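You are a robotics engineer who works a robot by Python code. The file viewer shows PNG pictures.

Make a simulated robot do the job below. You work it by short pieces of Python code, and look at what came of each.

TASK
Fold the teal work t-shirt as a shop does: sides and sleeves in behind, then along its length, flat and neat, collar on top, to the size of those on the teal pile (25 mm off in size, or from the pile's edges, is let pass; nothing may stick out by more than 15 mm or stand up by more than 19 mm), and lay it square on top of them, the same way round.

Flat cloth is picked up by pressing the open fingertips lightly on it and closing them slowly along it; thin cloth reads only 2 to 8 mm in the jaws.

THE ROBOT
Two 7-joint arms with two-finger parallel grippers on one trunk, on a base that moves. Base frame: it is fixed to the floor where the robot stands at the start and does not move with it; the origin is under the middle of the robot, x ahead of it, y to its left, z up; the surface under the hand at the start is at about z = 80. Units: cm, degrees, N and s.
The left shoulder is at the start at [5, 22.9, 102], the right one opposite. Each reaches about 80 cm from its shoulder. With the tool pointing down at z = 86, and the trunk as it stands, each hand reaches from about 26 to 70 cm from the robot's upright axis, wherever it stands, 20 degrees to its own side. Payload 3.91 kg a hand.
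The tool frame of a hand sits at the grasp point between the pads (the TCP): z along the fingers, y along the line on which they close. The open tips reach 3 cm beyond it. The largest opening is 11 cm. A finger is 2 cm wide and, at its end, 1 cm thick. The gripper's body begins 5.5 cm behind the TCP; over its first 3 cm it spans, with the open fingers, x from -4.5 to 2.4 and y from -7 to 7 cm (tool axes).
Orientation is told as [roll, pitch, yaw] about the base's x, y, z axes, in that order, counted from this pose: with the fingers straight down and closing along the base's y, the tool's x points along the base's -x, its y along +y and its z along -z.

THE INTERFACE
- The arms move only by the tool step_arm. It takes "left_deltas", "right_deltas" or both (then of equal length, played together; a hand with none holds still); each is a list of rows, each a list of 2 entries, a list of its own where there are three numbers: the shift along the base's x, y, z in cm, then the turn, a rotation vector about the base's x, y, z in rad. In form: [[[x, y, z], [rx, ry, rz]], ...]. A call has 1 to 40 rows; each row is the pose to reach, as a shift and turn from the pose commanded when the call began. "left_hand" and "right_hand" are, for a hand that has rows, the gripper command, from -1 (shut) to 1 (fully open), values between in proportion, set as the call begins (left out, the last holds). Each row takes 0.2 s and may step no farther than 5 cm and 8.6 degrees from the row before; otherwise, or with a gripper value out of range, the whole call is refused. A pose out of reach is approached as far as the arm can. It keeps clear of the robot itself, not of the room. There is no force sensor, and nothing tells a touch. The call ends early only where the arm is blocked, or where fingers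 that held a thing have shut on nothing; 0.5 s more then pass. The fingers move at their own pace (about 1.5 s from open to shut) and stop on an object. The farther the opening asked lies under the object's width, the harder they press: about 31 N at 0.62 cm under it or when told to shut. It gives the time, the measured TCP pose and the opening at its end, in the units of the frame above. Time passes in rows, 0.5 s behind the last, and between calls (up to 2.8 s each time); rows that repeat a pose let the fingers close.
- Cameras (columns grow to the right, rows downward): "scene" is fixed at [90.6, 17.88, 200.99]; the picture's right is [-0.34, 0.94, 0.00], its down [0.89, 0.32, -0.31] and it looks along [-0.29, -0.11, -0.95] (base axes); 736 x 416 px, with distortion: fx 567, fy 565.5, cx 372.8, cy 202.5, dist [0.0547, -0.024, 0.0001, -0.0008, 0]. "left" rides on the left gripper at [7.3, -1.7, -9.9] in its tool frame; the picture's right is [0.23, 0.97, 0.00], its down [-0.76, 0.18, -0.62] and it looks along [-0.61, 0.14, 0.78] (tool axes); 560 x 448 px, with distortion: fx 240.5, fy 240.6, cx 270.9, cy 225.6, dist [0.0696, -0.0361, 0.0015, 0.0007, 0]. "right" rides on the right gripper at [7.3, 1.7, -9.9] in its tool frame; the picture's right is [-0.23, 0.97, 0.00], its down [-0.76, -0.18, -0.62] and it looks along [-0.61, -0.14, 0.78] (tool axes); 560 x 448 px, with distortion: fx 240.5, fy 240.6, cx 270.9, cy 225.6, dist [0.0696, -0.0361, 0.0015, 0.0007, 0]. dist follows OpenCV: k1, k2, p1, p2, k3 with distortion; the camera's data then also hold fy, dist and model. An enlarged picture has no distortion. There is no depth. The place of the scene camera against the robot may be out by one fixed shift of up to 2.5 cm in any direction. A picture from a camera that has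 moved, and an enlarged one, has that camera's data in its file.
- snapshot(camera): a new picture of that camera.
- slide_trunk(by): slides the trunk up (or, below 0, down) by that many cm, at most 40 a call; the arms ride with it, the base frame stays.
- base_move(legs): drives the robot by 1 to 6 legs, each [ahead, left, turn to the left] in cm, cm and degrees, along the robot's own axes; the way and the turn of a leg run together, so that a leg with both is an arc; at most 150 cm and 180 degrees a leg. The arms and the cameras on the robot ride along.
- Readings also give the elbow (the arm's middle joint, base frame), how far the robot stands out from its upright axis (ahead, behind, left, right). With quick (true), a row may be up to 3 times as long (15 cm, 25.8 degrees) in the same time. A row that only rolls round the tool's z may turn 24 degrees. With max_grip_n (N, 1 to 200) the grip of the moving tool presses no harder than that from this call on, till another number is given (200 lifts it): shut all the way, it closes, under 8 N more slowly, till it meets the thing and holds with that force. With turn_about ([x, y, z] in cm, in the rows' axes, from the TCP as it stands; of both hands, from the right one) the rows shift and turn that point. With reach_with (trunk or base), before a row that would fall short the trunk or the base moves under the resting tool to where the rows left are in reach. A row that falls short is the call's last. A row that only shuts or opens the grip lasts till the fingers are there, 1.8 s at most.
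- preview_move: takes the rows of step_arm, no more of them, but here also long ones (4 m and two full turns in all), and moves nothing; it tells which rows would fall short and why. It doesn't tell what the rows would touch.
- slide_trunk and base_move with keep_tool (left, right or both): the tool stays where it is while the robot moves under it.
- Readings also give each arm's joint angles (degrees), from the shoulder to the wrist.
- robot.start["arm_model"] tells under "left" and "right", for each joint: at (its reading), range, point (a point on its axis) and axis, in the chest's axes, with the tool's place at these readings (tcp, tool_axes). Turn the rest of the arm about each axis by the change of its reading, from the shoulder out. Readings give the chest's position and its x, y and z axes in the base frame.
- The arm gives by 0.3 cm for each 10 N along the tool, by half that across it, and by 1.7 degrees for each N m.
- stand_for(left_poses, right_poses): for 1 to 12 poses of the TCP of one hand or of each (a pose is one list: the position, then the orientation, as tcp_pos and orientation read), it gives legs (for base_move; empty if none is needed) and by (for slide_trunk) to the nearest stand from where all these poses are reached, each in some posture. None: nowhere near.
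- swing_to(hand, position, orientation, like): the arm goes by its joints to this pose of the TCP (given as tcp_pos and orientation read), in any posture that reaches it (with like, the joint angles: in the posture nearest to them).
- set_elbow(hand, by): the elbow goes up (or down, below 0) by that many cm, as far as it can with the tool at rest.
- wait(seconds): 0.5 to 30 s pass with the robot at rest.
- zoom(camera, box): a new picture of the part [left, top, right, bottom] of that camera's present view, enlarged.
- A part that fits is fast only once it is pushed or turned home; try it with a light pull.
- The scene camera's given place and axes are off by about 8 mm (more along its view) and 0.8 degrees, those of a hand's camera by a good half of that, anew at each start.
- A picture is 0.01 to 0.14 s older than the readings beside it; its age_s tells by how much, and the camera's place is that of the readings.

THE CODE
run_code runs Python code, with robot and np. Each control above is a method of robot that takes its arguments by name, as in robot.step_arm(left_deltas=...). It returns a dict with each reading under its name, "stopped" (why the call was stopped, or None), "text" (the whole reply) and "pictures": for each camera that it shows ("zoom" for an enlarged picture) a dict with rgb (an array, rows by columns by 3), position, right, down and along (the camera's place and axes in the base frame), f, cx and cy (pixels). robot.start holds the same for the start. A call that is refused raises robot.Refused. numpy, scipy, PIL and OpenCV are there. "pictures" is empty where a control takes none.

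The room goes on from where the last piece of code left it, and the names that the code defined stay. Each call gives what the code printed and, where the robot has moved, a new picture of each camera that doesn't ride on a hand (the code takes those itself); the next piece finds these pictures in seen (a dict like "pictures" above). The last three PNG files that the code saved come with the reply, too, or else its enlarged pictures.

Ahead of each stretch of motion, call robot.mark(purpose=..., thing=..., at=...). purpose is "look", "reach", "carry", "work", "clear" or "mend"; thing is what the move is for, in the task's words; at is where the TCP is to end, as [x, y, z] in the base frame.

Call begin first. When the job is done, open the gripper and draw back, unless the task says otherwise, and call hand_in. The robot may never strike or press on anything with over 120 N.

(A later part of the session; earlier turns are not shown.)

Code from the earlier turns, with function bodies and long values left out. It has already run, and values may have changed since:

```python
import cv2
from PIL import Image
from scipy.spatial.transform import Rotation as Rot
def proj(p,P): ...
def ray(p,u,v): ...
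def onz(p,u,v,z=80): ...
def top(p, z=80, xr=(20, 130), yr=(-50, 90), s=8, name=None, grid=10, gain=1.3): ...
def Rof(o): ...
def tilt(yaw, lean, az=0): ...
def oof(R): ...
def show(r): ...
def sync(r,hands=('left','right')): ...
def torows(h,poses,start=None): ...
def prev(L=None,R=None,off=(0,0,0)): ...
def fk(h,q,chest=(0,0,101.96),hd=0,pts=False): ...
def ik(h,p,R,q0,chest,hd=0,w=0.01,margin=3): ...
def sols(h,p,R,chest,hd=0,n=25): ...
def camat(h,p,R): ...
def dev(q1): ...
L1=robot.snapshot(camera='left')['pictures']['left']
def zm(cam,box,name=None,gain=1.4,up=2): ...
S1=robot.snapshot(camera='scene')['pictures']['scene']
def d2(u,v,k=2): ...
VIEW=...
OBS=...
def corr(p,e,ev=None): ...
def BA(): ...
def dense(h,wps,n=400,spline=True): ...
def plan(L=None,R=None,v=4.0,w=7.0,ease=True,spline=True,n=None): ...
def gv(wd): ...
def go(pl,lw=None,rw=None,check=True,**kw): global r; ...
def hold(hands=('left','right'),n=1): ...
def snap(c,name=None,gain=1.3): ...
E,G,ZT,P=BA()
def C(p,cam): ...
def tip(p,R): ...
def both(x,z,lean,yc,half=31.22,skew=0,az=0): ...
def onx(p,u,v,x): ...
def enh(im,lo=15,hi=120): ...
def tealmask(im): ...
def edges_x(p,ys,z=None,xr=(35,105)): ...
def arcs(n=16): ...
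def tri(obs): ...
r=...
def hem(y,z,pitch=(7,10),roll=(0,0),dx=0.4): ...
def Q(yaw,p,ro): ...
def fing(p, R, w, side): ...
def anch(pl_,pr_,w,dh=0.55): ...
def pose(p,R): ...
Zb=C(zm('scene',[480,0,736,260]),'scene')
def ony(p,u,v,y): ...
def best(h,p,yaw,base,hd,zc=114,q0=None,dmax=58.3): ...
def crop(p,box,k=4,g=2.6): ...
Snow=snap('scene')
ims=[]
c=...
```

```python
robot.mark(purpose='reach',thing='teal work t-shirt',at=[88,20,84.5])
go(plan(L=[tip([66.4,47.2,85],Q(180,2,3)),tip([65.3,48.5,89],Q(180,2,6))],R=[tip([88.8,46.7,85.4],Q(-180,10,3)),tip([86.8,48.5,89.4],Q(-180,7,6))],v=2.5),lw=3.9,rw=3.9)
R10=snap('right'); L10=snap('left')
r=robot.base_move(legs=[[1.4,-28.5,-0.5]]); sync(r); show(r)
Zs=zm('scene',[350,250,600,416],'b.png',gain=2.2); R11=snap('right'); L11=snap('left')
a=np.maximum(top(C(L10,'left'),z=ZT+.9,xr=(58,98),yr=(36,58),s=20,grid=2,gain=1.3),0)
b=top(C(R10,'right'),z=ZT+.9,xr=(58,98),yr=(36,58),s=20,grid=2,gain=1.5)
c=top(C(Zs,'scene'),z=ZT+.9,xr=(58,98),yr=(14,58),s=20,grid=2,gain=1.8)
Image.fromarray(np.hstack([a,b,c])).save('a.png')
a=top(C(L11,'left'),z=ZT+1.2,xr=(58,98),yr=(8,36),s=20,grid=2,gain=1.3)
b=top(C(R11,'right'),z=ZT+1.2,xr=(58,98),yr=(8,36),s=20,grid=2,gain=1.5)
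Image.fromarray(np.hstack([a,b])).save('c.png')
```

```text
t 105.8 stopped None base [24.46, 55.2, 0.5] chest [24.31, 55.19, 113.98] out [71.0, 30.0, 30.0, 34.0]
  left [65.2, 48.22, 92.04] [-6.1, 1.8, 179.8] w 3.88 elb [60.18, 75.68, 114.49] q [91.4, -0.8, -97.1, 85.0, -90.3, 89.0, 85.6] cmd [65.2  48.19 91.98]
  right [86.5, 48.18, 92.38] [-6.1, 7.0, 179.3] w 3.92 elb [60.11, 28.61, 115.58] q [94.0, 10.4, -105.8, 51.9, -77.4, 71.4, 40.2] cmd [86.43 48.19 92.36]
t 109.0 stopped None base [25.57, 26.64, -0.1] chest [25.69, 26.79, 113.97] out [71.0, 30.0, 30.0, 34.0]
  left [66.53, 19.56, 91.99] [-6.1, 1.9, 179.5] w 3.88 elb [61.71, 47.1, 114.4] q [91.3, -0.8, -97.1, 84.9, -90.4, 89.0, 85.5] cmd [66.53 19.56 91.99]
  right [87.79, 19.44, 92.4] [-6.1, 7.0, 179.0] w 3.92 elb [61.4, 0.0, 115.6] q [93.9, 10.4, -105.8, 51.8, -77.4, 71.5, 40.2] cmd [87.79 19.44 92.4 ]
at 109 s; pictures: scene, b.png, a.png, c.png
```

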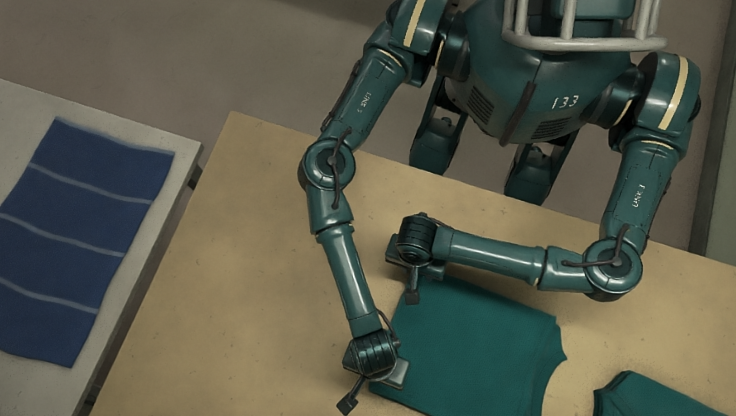

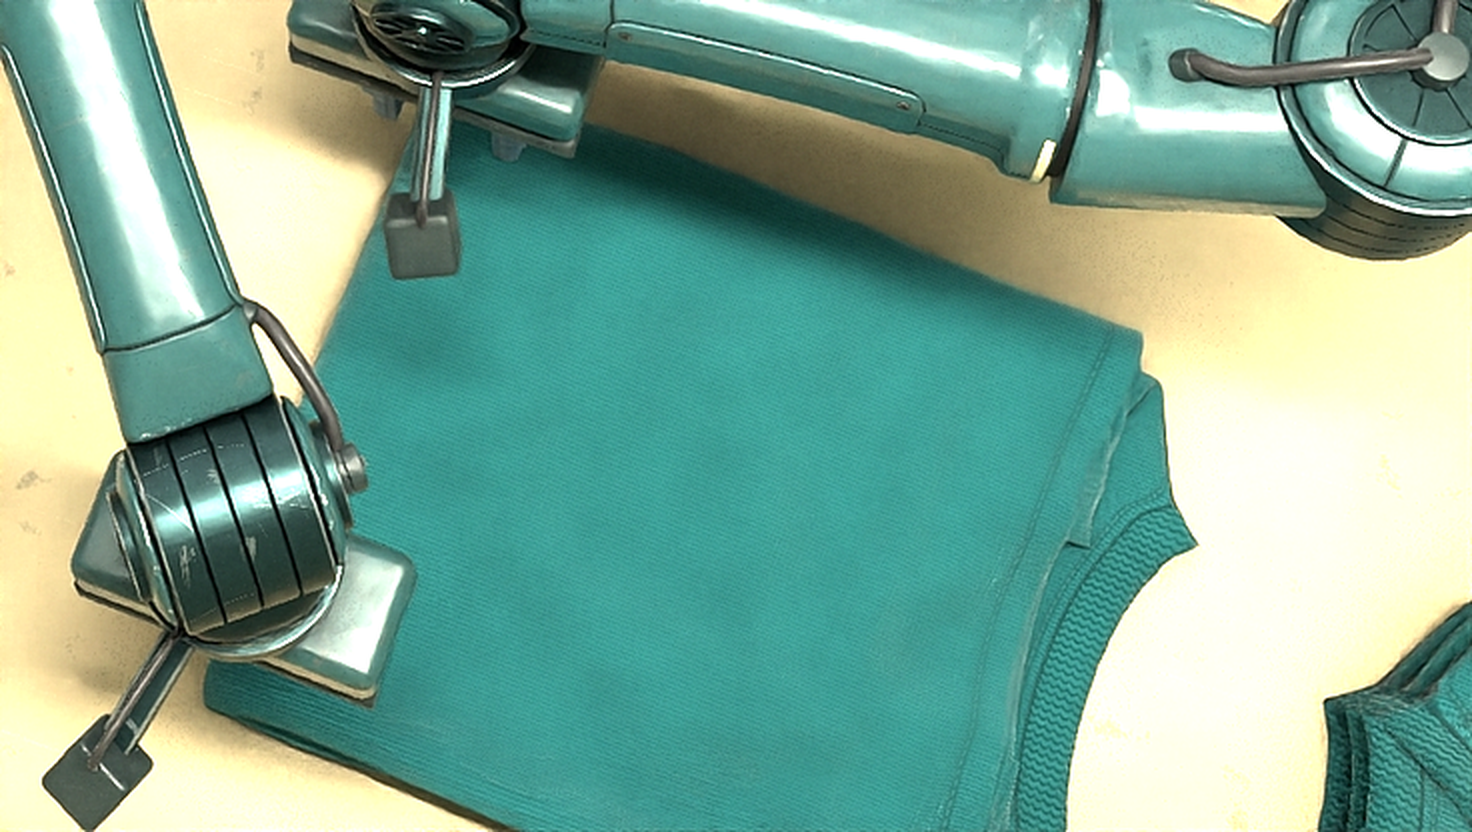

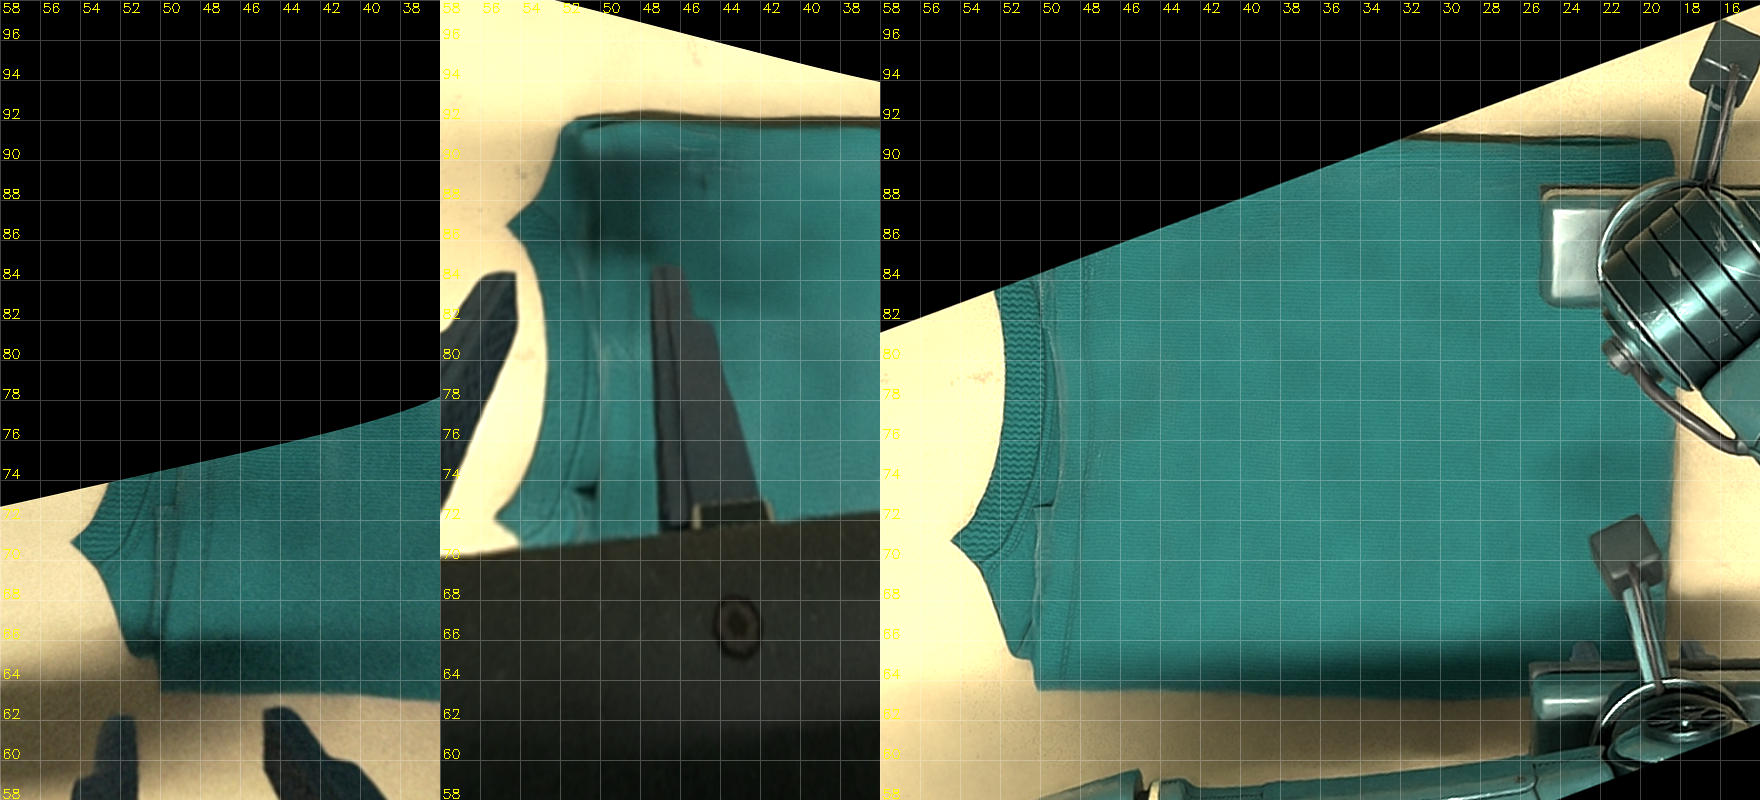

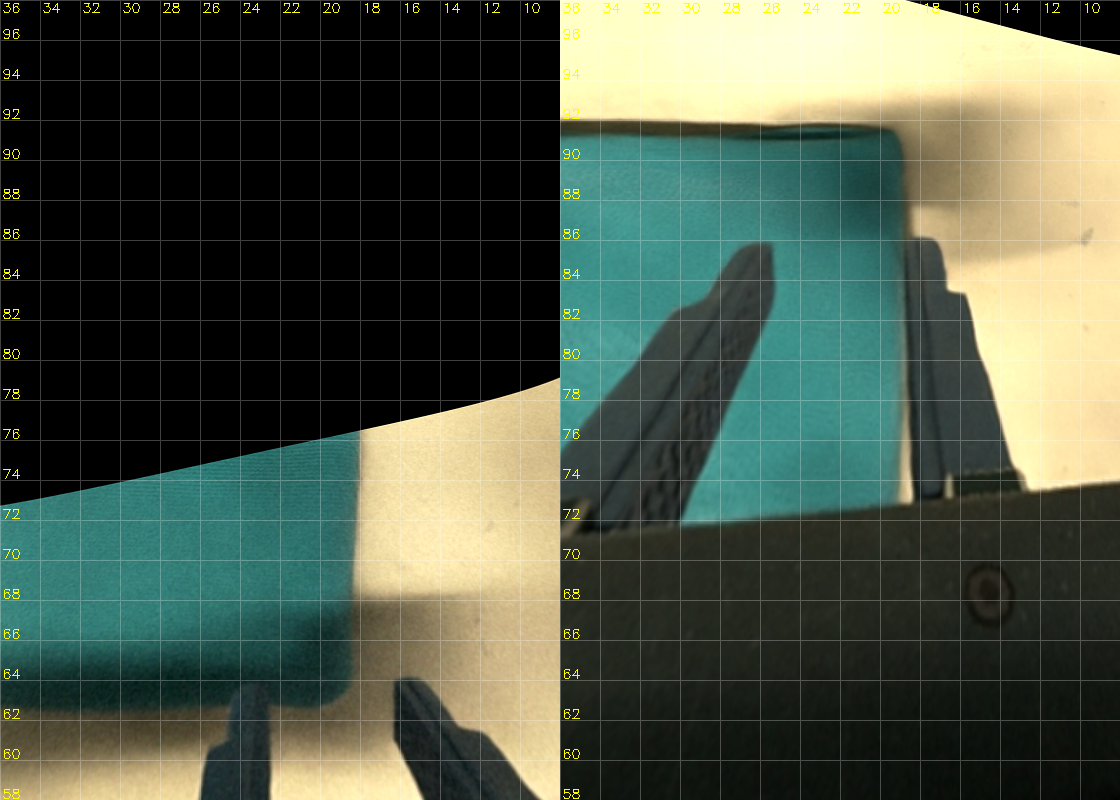

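```python
IL,IR=np.array([66.4,22.4,80.85]),np.array([88.2,22.25,81.38])
def inner(pl_,pr_,w,dh=0.8):
    ro=np.degrees(np.arcsin(dh/(w+0.8)))
    return fing(pl_,Q(180,2,ro),w,1),fing(pr_,Q(-180,8,ro),w,1)
W=[inner(IL+[0,0,2.5],IR+[0,0,2.5],3.9),inner(IL,IR,3.9)]
go(plan(L=[w[0] for w in W],R=[w[1] for w in W],v=1.6))
R9=snap('right','b.png',1.6); L9=snap('left','c.png',1.5)
```

```text
t 111.0 stopped None base [25.57, 26.62, -0.1] chest [25.66, 26.73, 113.97] out [70.0, 30.0, 30.0, 34.0]
  left [66.31, 19.51, 83.48] [-9.8, 1.8, 179.4] w 3.88 elb [61.31, 45.0, 110.08] q [83.7, -4.8, -104.7, 78.8, -96.2, 84.5, 85.2] cmd [66.3  19.57 83.4 ]
  right [87.81, 19.37, 83.99] [-10.0, 7.9, 178.5] w 3.92 elb [61.19, -0.1, 110.61] q [84.8, 10.5, -106.1, 49.2, -79.5, 61.3, 37.7] cmd [87.78 19.43 83.91]
at 111 s; pictures: scene, b.png, c.png
```

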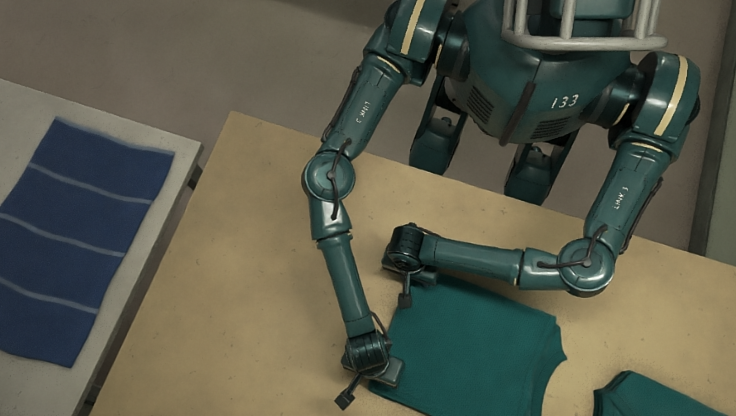

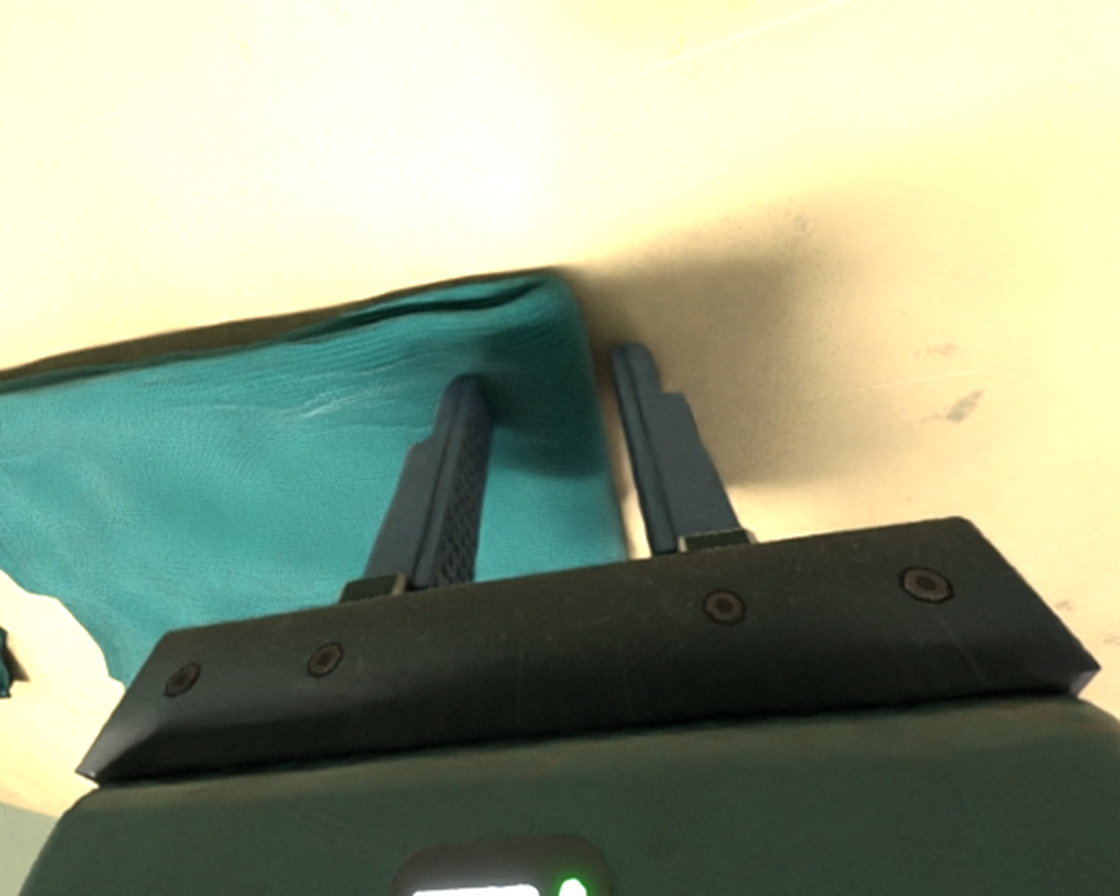

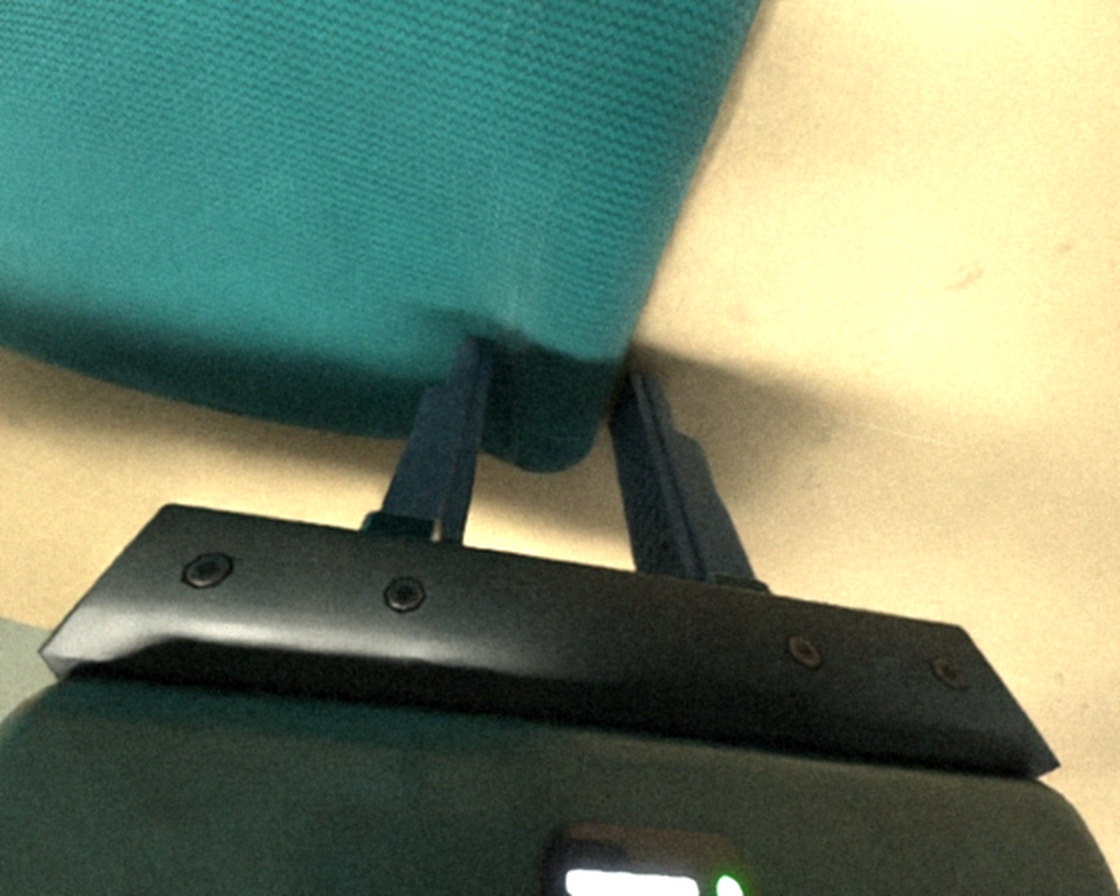

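```python
IL[2]-=0.08; IR[2]-=0.08
W=[inner(IL,IR,w,0.75) for w in (2.95,1.6,1.3,1.3)]
go({'left':[w[0] for w in W],'right':[w[1] for w in W]},lw=0,rw=0)
zm('left',[200,120,380,264],'a.png',gain=1.6); zm('right',[180,100,360,244],'b.png',gain=1.8);
```

```text
t 112.0 stopped None base [25.57, 26.61, -0.1] chest [25.61, 26.72, 113.96] out [70.0, 30.0, 30.0, 36.0]
  left [66.31, 20.17, 83.58] [-20.9, 2.2, 179.1] w 0.88 elb [60.61, 41.6, 110.41] q [84.3, -11.2, -108.0, 71.6, -94.5, 92.8, 84.0] cmd [66.3  20.35 83.2 ]
  right [87.8, 20.05, 84.01] [-21.1, 7.7, 177.1] w 0.63 elb [60.67, -2.29, 109.2] q [81.6, 14.7, -100.4, 51.0, -74.7, 56.5, 32.3] cmd [87.78 20.21 83.7 ]
at 113 s; pictures: scene, a.png, b.png
```

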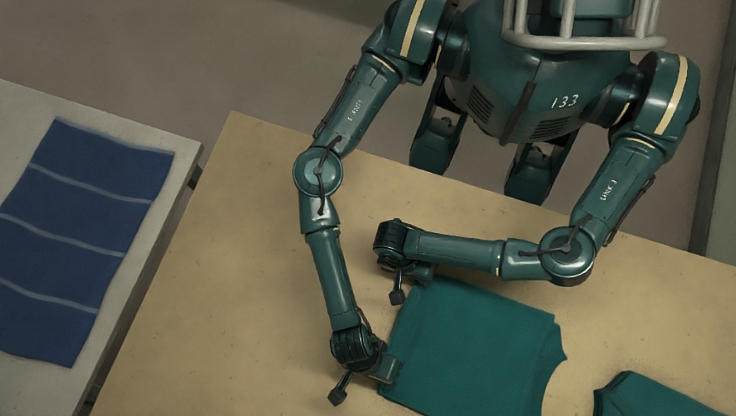

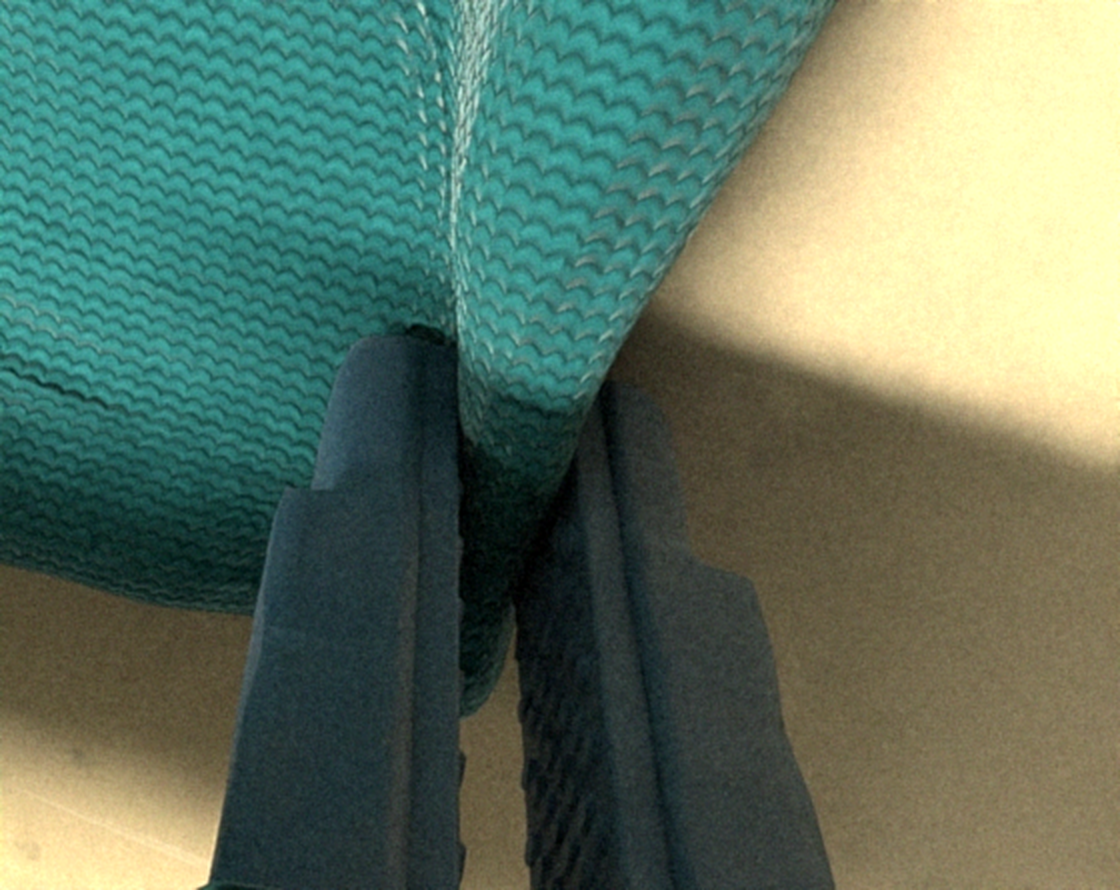

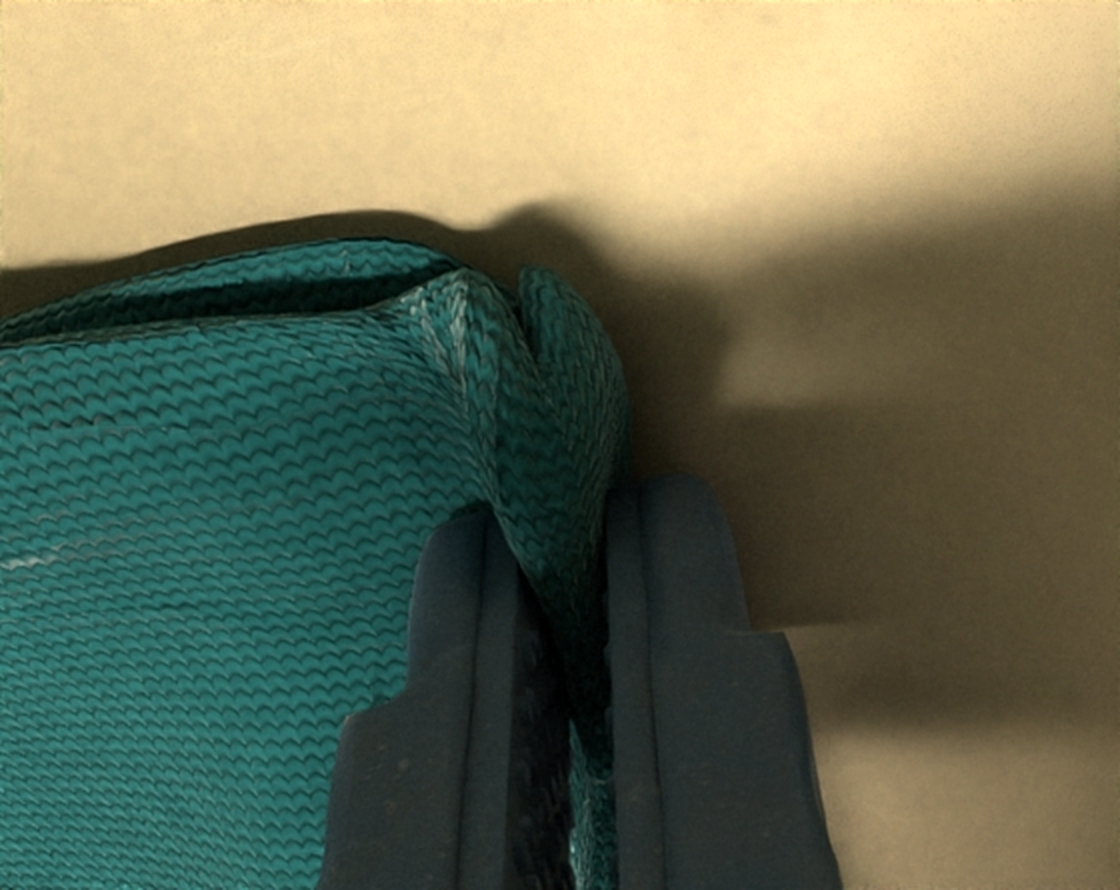

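```python
def pk(x,y,z,rot=0,pitch=(2,8),roll=(21,21),half=11.0):
    Z=Rot.from_euler('z',rot,degrees=True); u=Z.apply([1,0,0]); c=np.array([x,y,z],float)
    return tip(c-half*u+[0,0.07,-0.2],Z*Q(180,pitch[0],roll[0])),tip(c+half*u+[0,-0.07,0.2],Z*Q(-180,pitch[1],roll[1]))
robot.mark(purpose='carry',thing='teal work t-shirt',at=[95.5,92,89])
W=[pk(77.3,21.5,86,0,(2,8),(20,21),10.95),pk(77.3,22.5,98,0,(4,9),(12,19)),pk(77.3,23,110,-2,(9,13),(5,16),11.1),pk(77.3,23,116.7,-5,(13,16),(2,15),11.1)]
go(plan(L=[w[0] for w in W],R=[w[1] for w in W],v=2.4))
R9=snap('right','b.png',1.6); L9=snap('left','c.png',1.5); Zs=zm('scene',[330,220,630,416],'a.png',gain=2.2)
```

```text
t 116.9 stopped None base [25.57, 26.62, -0.1] chest [25.71, 26.72, 113.9] out [68.0, 30.0, 31.0, 32.0]
  left [65.65, 23.97, 119.38] [-2.1, 12.8, 174.7] w 0.73 elb [57.01, 52.48, 130.4] q [121.7, 9.1, -82.3, 87.8, -71.7, 101.9, 76.8] cmd [ 65.56  23.99 119.42]
  right [87.46, 21.22, 119.68] [-15.4, 15.3, 170.7] w 0.63 elb [58.41, 0.98, 127.41] q [116.1, 8.6, -93.8, 44.9, -71.9, 86.6, 45.3] cmd [ 87.47  21.29 119.69]
at 118 s; pictures: scene, b.png, c.png, a.png
```

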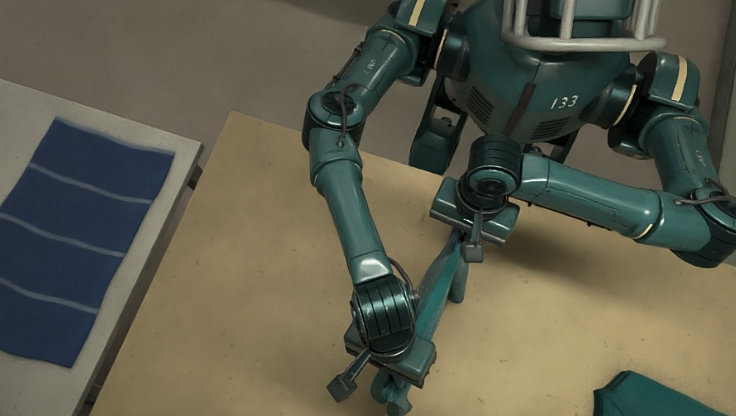

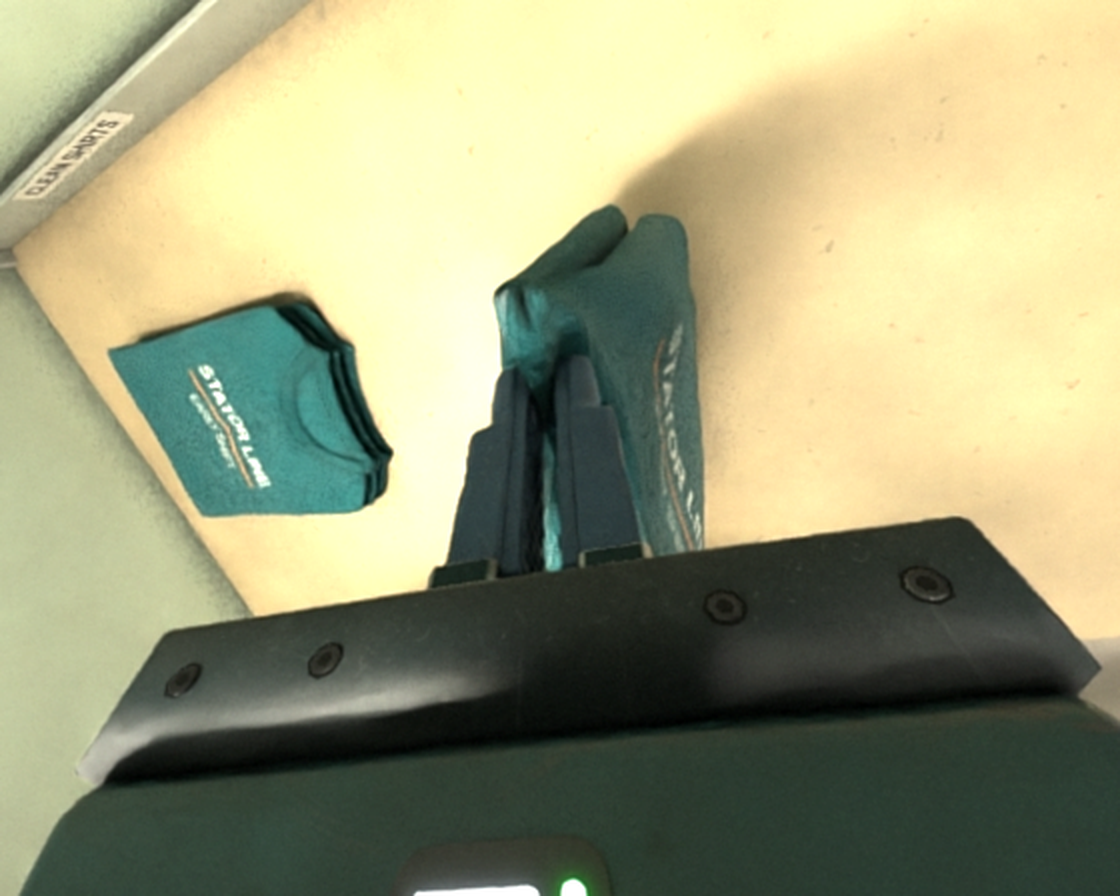

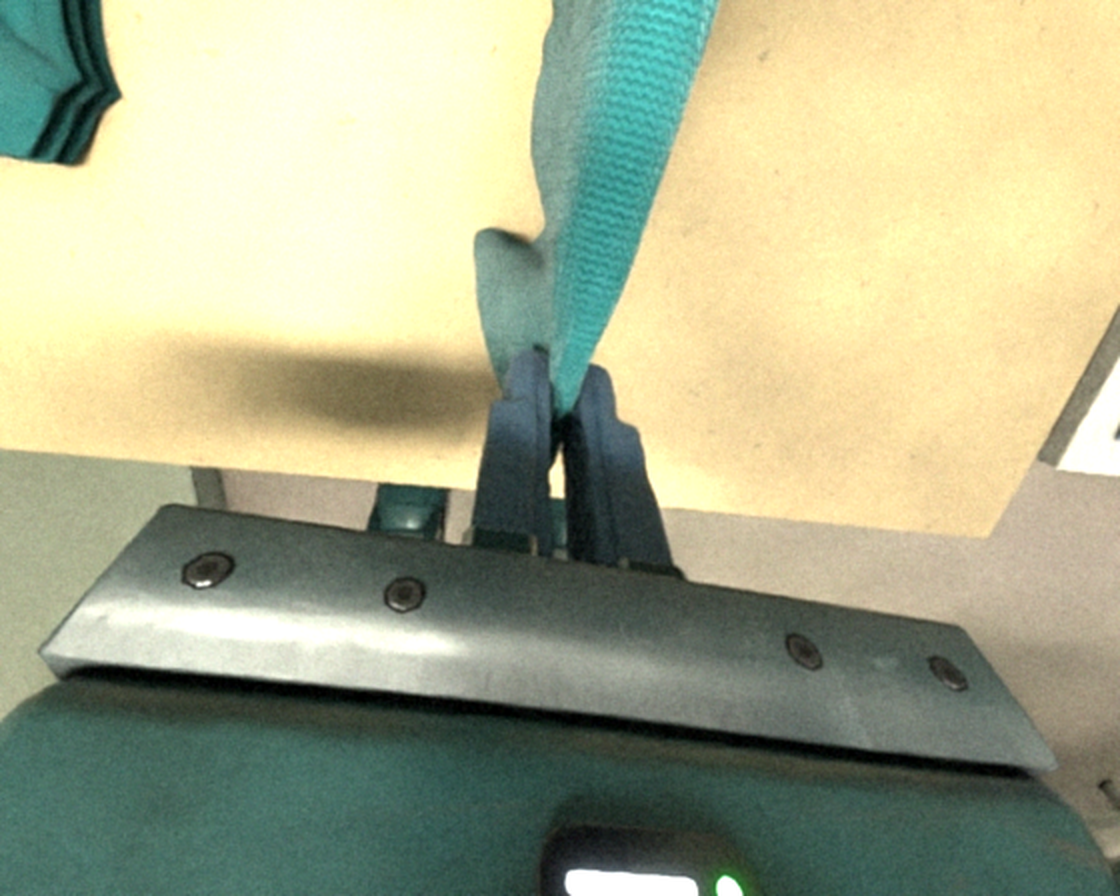

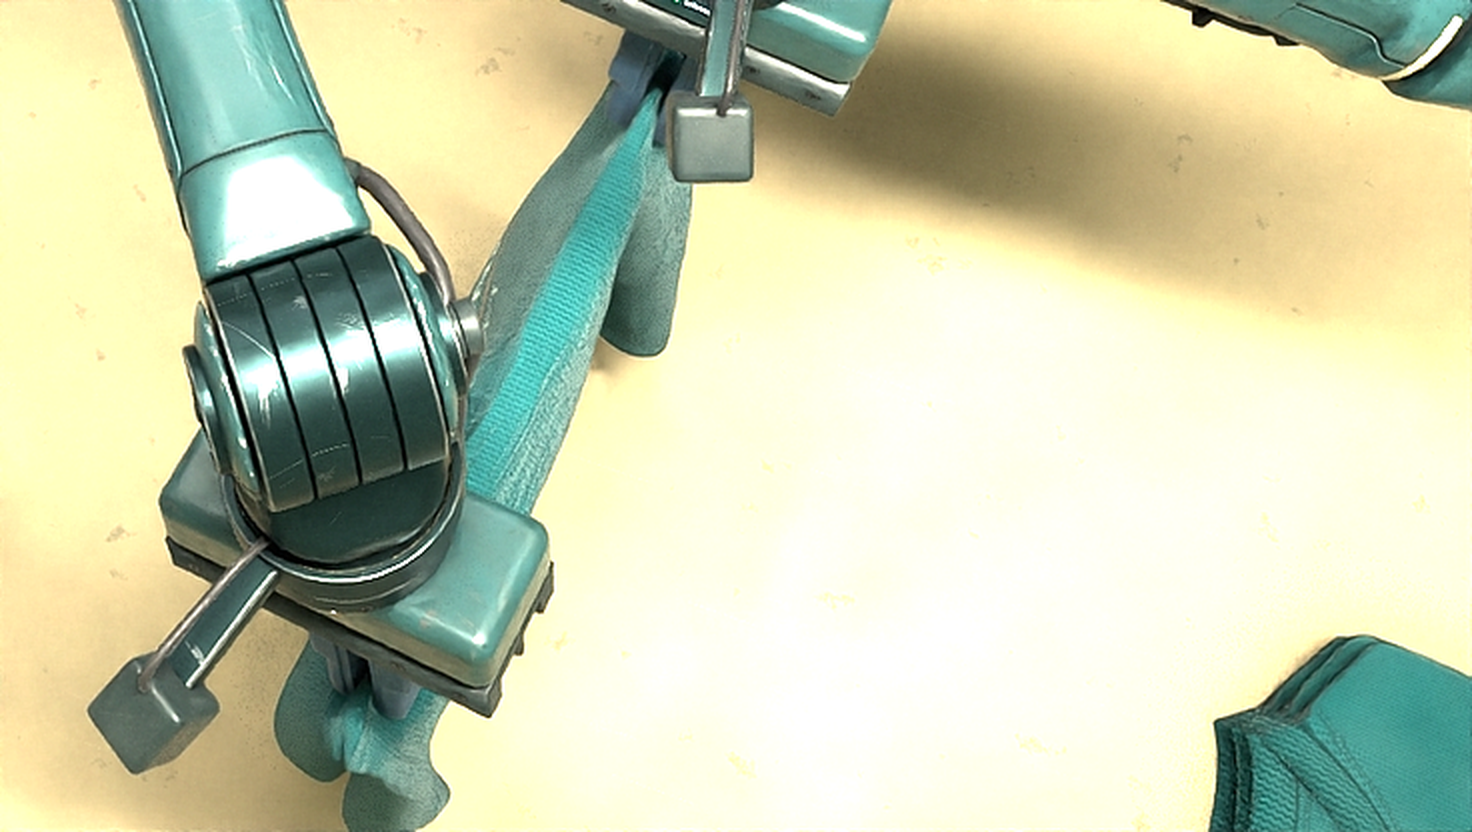

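```python
Zl=zm('left',[200,60,380,204],'a.png',gain=1.6); Zr=zm('right',[220,80,380,208],'b.png',gain=1.8); Zp=zm('right',[40,130,220,274],'c.png',gain=1.6)
R12=R9; L12=L9
```

```text
at 118 s; pictures: a.png, b.png, c.png
```

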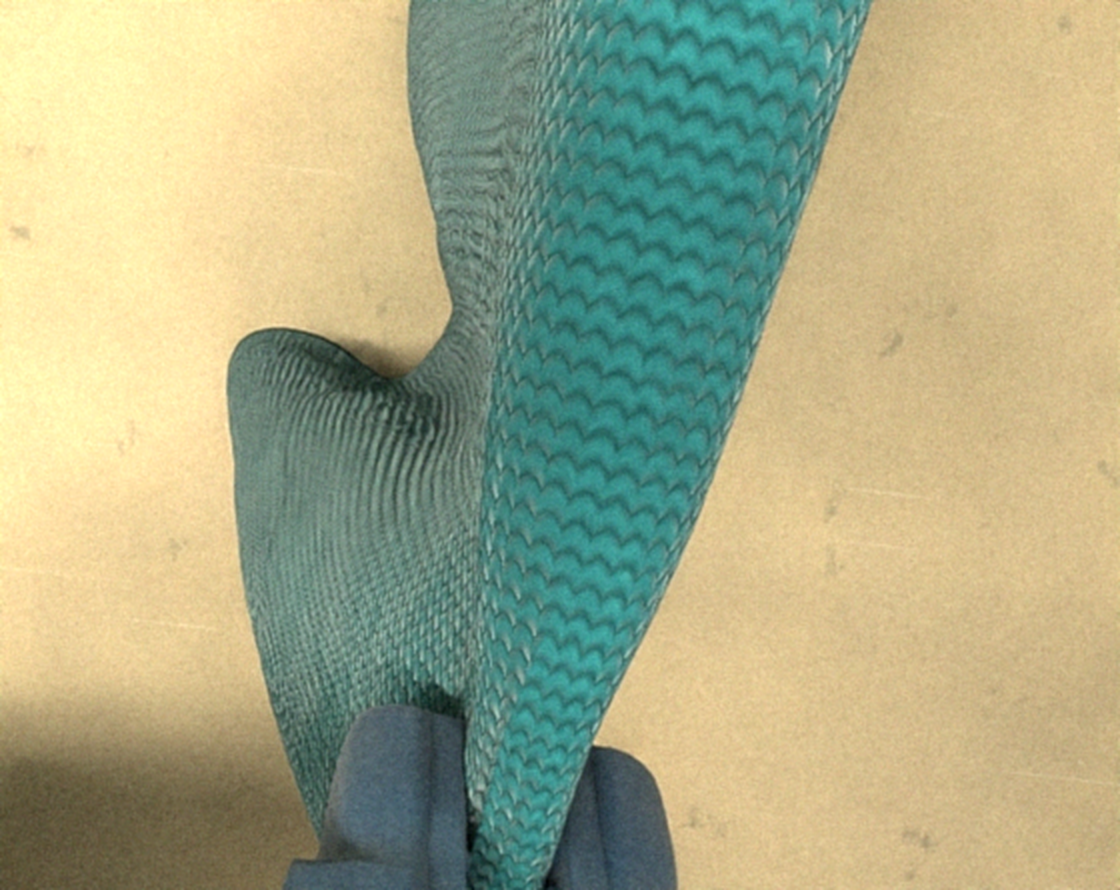

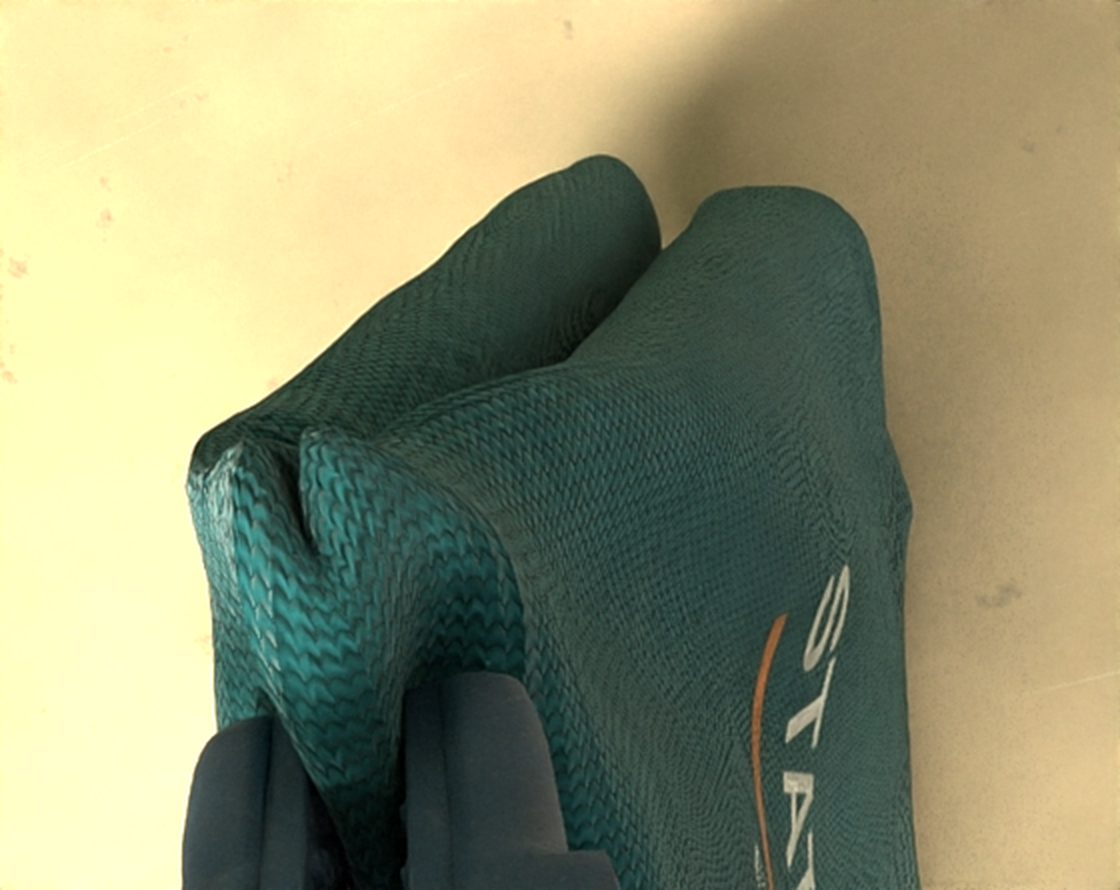

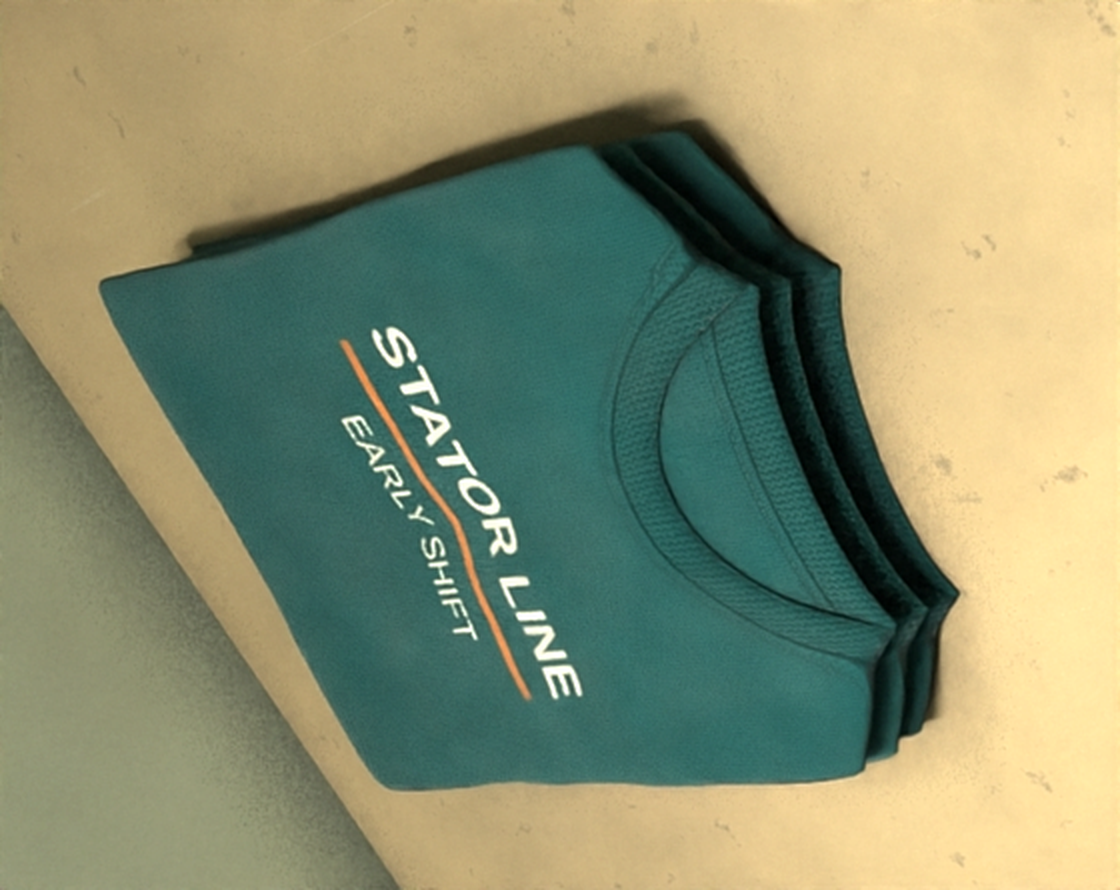

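```python
VIEW['Zp']=(Zp,'right','R12')
OBS['pN'][1]['Zp']=(893,630); OBS['pSN'][1]['Zp']=(862,772); OBS['pbN'][1]['Zp']=(959,595); OBS['pbF'][1]['Zp']=(839,267); OBS['pSF'][1]['Zp']=(590,146)
OBS['pF']=(None,{'Z1':(175,283),'Z2':(168,732),'Zp':(757,286)})
OBS['pEN']=(None,{'Z1':(897,826),'Zp':(388,789)}); OBS['pEF']=(None,{'Z1':(480,806),'Zp':(100,284)})
OBS['bar1']=(None,{'Z1':(423,665),'Zp':(344,340)}); OBS['bar2']=(None,{'Z1':(725,659),'Zp':(529,699)})
OBS['C'][1]['Zp']=(942,463); OBS['F'][1]['Zp']=(1068,474); OBS['B'][1]['Zp']=(1035,778)
E,G,ZT,P=BA()
for k in 'pN pF pSN pSF pEN pEF bar1 bar2 pbN pbF'.split(): print(k,P[k].round(2))
print({k:v.round(2) for k,v in E.items()})
cl,cr,cs=C(Zl,'left'),C(Zr,'right'),C(Zs,'scene')
print('near hem lobe',tri([(cl,(265,330)),(cs,(645,355))]))
for z in(87,92):
    print(z,'L',[onz(cl,*d2(*p),z).round(1)[:2] for p in[(235,350),(270,330),(395,378),(455,300),(408,50)]])
    print(z,'R',[onz(cr,*d2(*p),z).round(1)[:2] for p in[(600,155),(660,230),(710,195),(800,188),(875,260),(912,510)]])
    print(z,'S',[onz(cs,*d2(*p),z).round(1)[:2] for p in[(645,355),(603,340),(320,780),(278,720),(400,830),(447,795)]])
```

```text
cost 28.623453013334647 zt 80.37167089316632 +- 0.31638644757852286
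pN [75.63 61.5  84.52]
pF [89.99 60.53 84.42]
pSN [69.62 66.14 85.42]
pSF [96.44 63.66 85.78]
pEN [72.27 96.23 85.73]
pEF [98.56 93.87 85.91]
bar1 [93.03 81.21 85.89]
bar2 [75.75 82.58 85.89]
pbN [75.18 61.29 80.49]
pbF [89.54 59.9  80.54]
{'scene': array([ 0.9 , -0.71, -0.96, -0.56,  0.07, -0.72]), 'left': array([-0.41,  0.12,  0.06, -0.32,  0.02, -0.22]), 'right': array([-0.27, -0.02, -0.  , -0.24, -0.08,  0.  ])}
near hem lobe (array([68.9 , 29.64, 84.71]), [0.36, 0.36])
87 L [array([68.4, 29.8]), array([69., 29.]), array([68.3, 25.6]), array([70.4, 24.2]), array([75.7, 26.2])]
87 R [array([94.3, 24.5]), array([92.3, 23.5]), array([92.7, 22.3]), array([92.2, 20.3]), array([90.2, 19.1]), array([84.6, 19.3])]
87 S [array([69.3, 29.8]), array([69.4, 27.7]), array([92.5, 21.9]), array([90.8, 19.3]), array([93.2, 26. ]), array([91.1, 27.5])]
92 L [array([68.6, 29.3]), array([69.1, 28.5]), array([68.5, 25.5]), array([70.4, 24.4]), array([75.1, 26.1])]
92 R [array([94. , 23.6]), array([92.2, 22.7]), array([92.6, 21.6]), array([92.1, 19.9]), array([90.4, 18.8]), array([85.4, 19. ])]
92 S [array([70.2, 29.3]), array([70.2, 27.3]), array([92.4, 21.8]), array([90.7, 19.2]), array([93.1, 25.7]), array([91.1, 27.1])]
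at 118 s; pictures: none, as the robot has not moved
```

```python
W=[pk(76.6,23,116.2,-5,(0,10),(2,18),11.1)]
pl=plan(L=[w[0] for w in W],R=[w[1] for w in W],w=4,ease=False)
go(pl)
Zl=zm('left',[170,40,400,224],'a.png',gain=1.6); Zr=zm('right',[200,60,400,220],'b.png',gain=1.8); Zs=zm('scene',[330,220,630,416],'c.png',gain=2.2)
```

```text
t 118.8 stopped None base [25.57, 26.62, -0.1] chest [25.71, 26.75, 113.94] out [69.0, 30.0, 30.0, 32.0]
  left [65.64, 23.86, 118.95] [-2.2, -0.2, 174.8] w 0.73 elb [56.61, 51.0, 131.1] q [123.6, 6.5, -88.8, 78.1, -58.5, 103.2, 70.1] cmd [ 65.53  23.93 119.  ]
  right [87.01, 21.07, 119.13] [-18.2, 9.3, 171.7] w 0.63 elb [58.89, 1.4, 126.6] q [114.2, 7.8, -91.7, 40.1, -68.0, 90.1, 42.1] cmd [ 87.06  21.1  119.21]
at 120 s; pictures: scene, a.png, b.png, c.png
```

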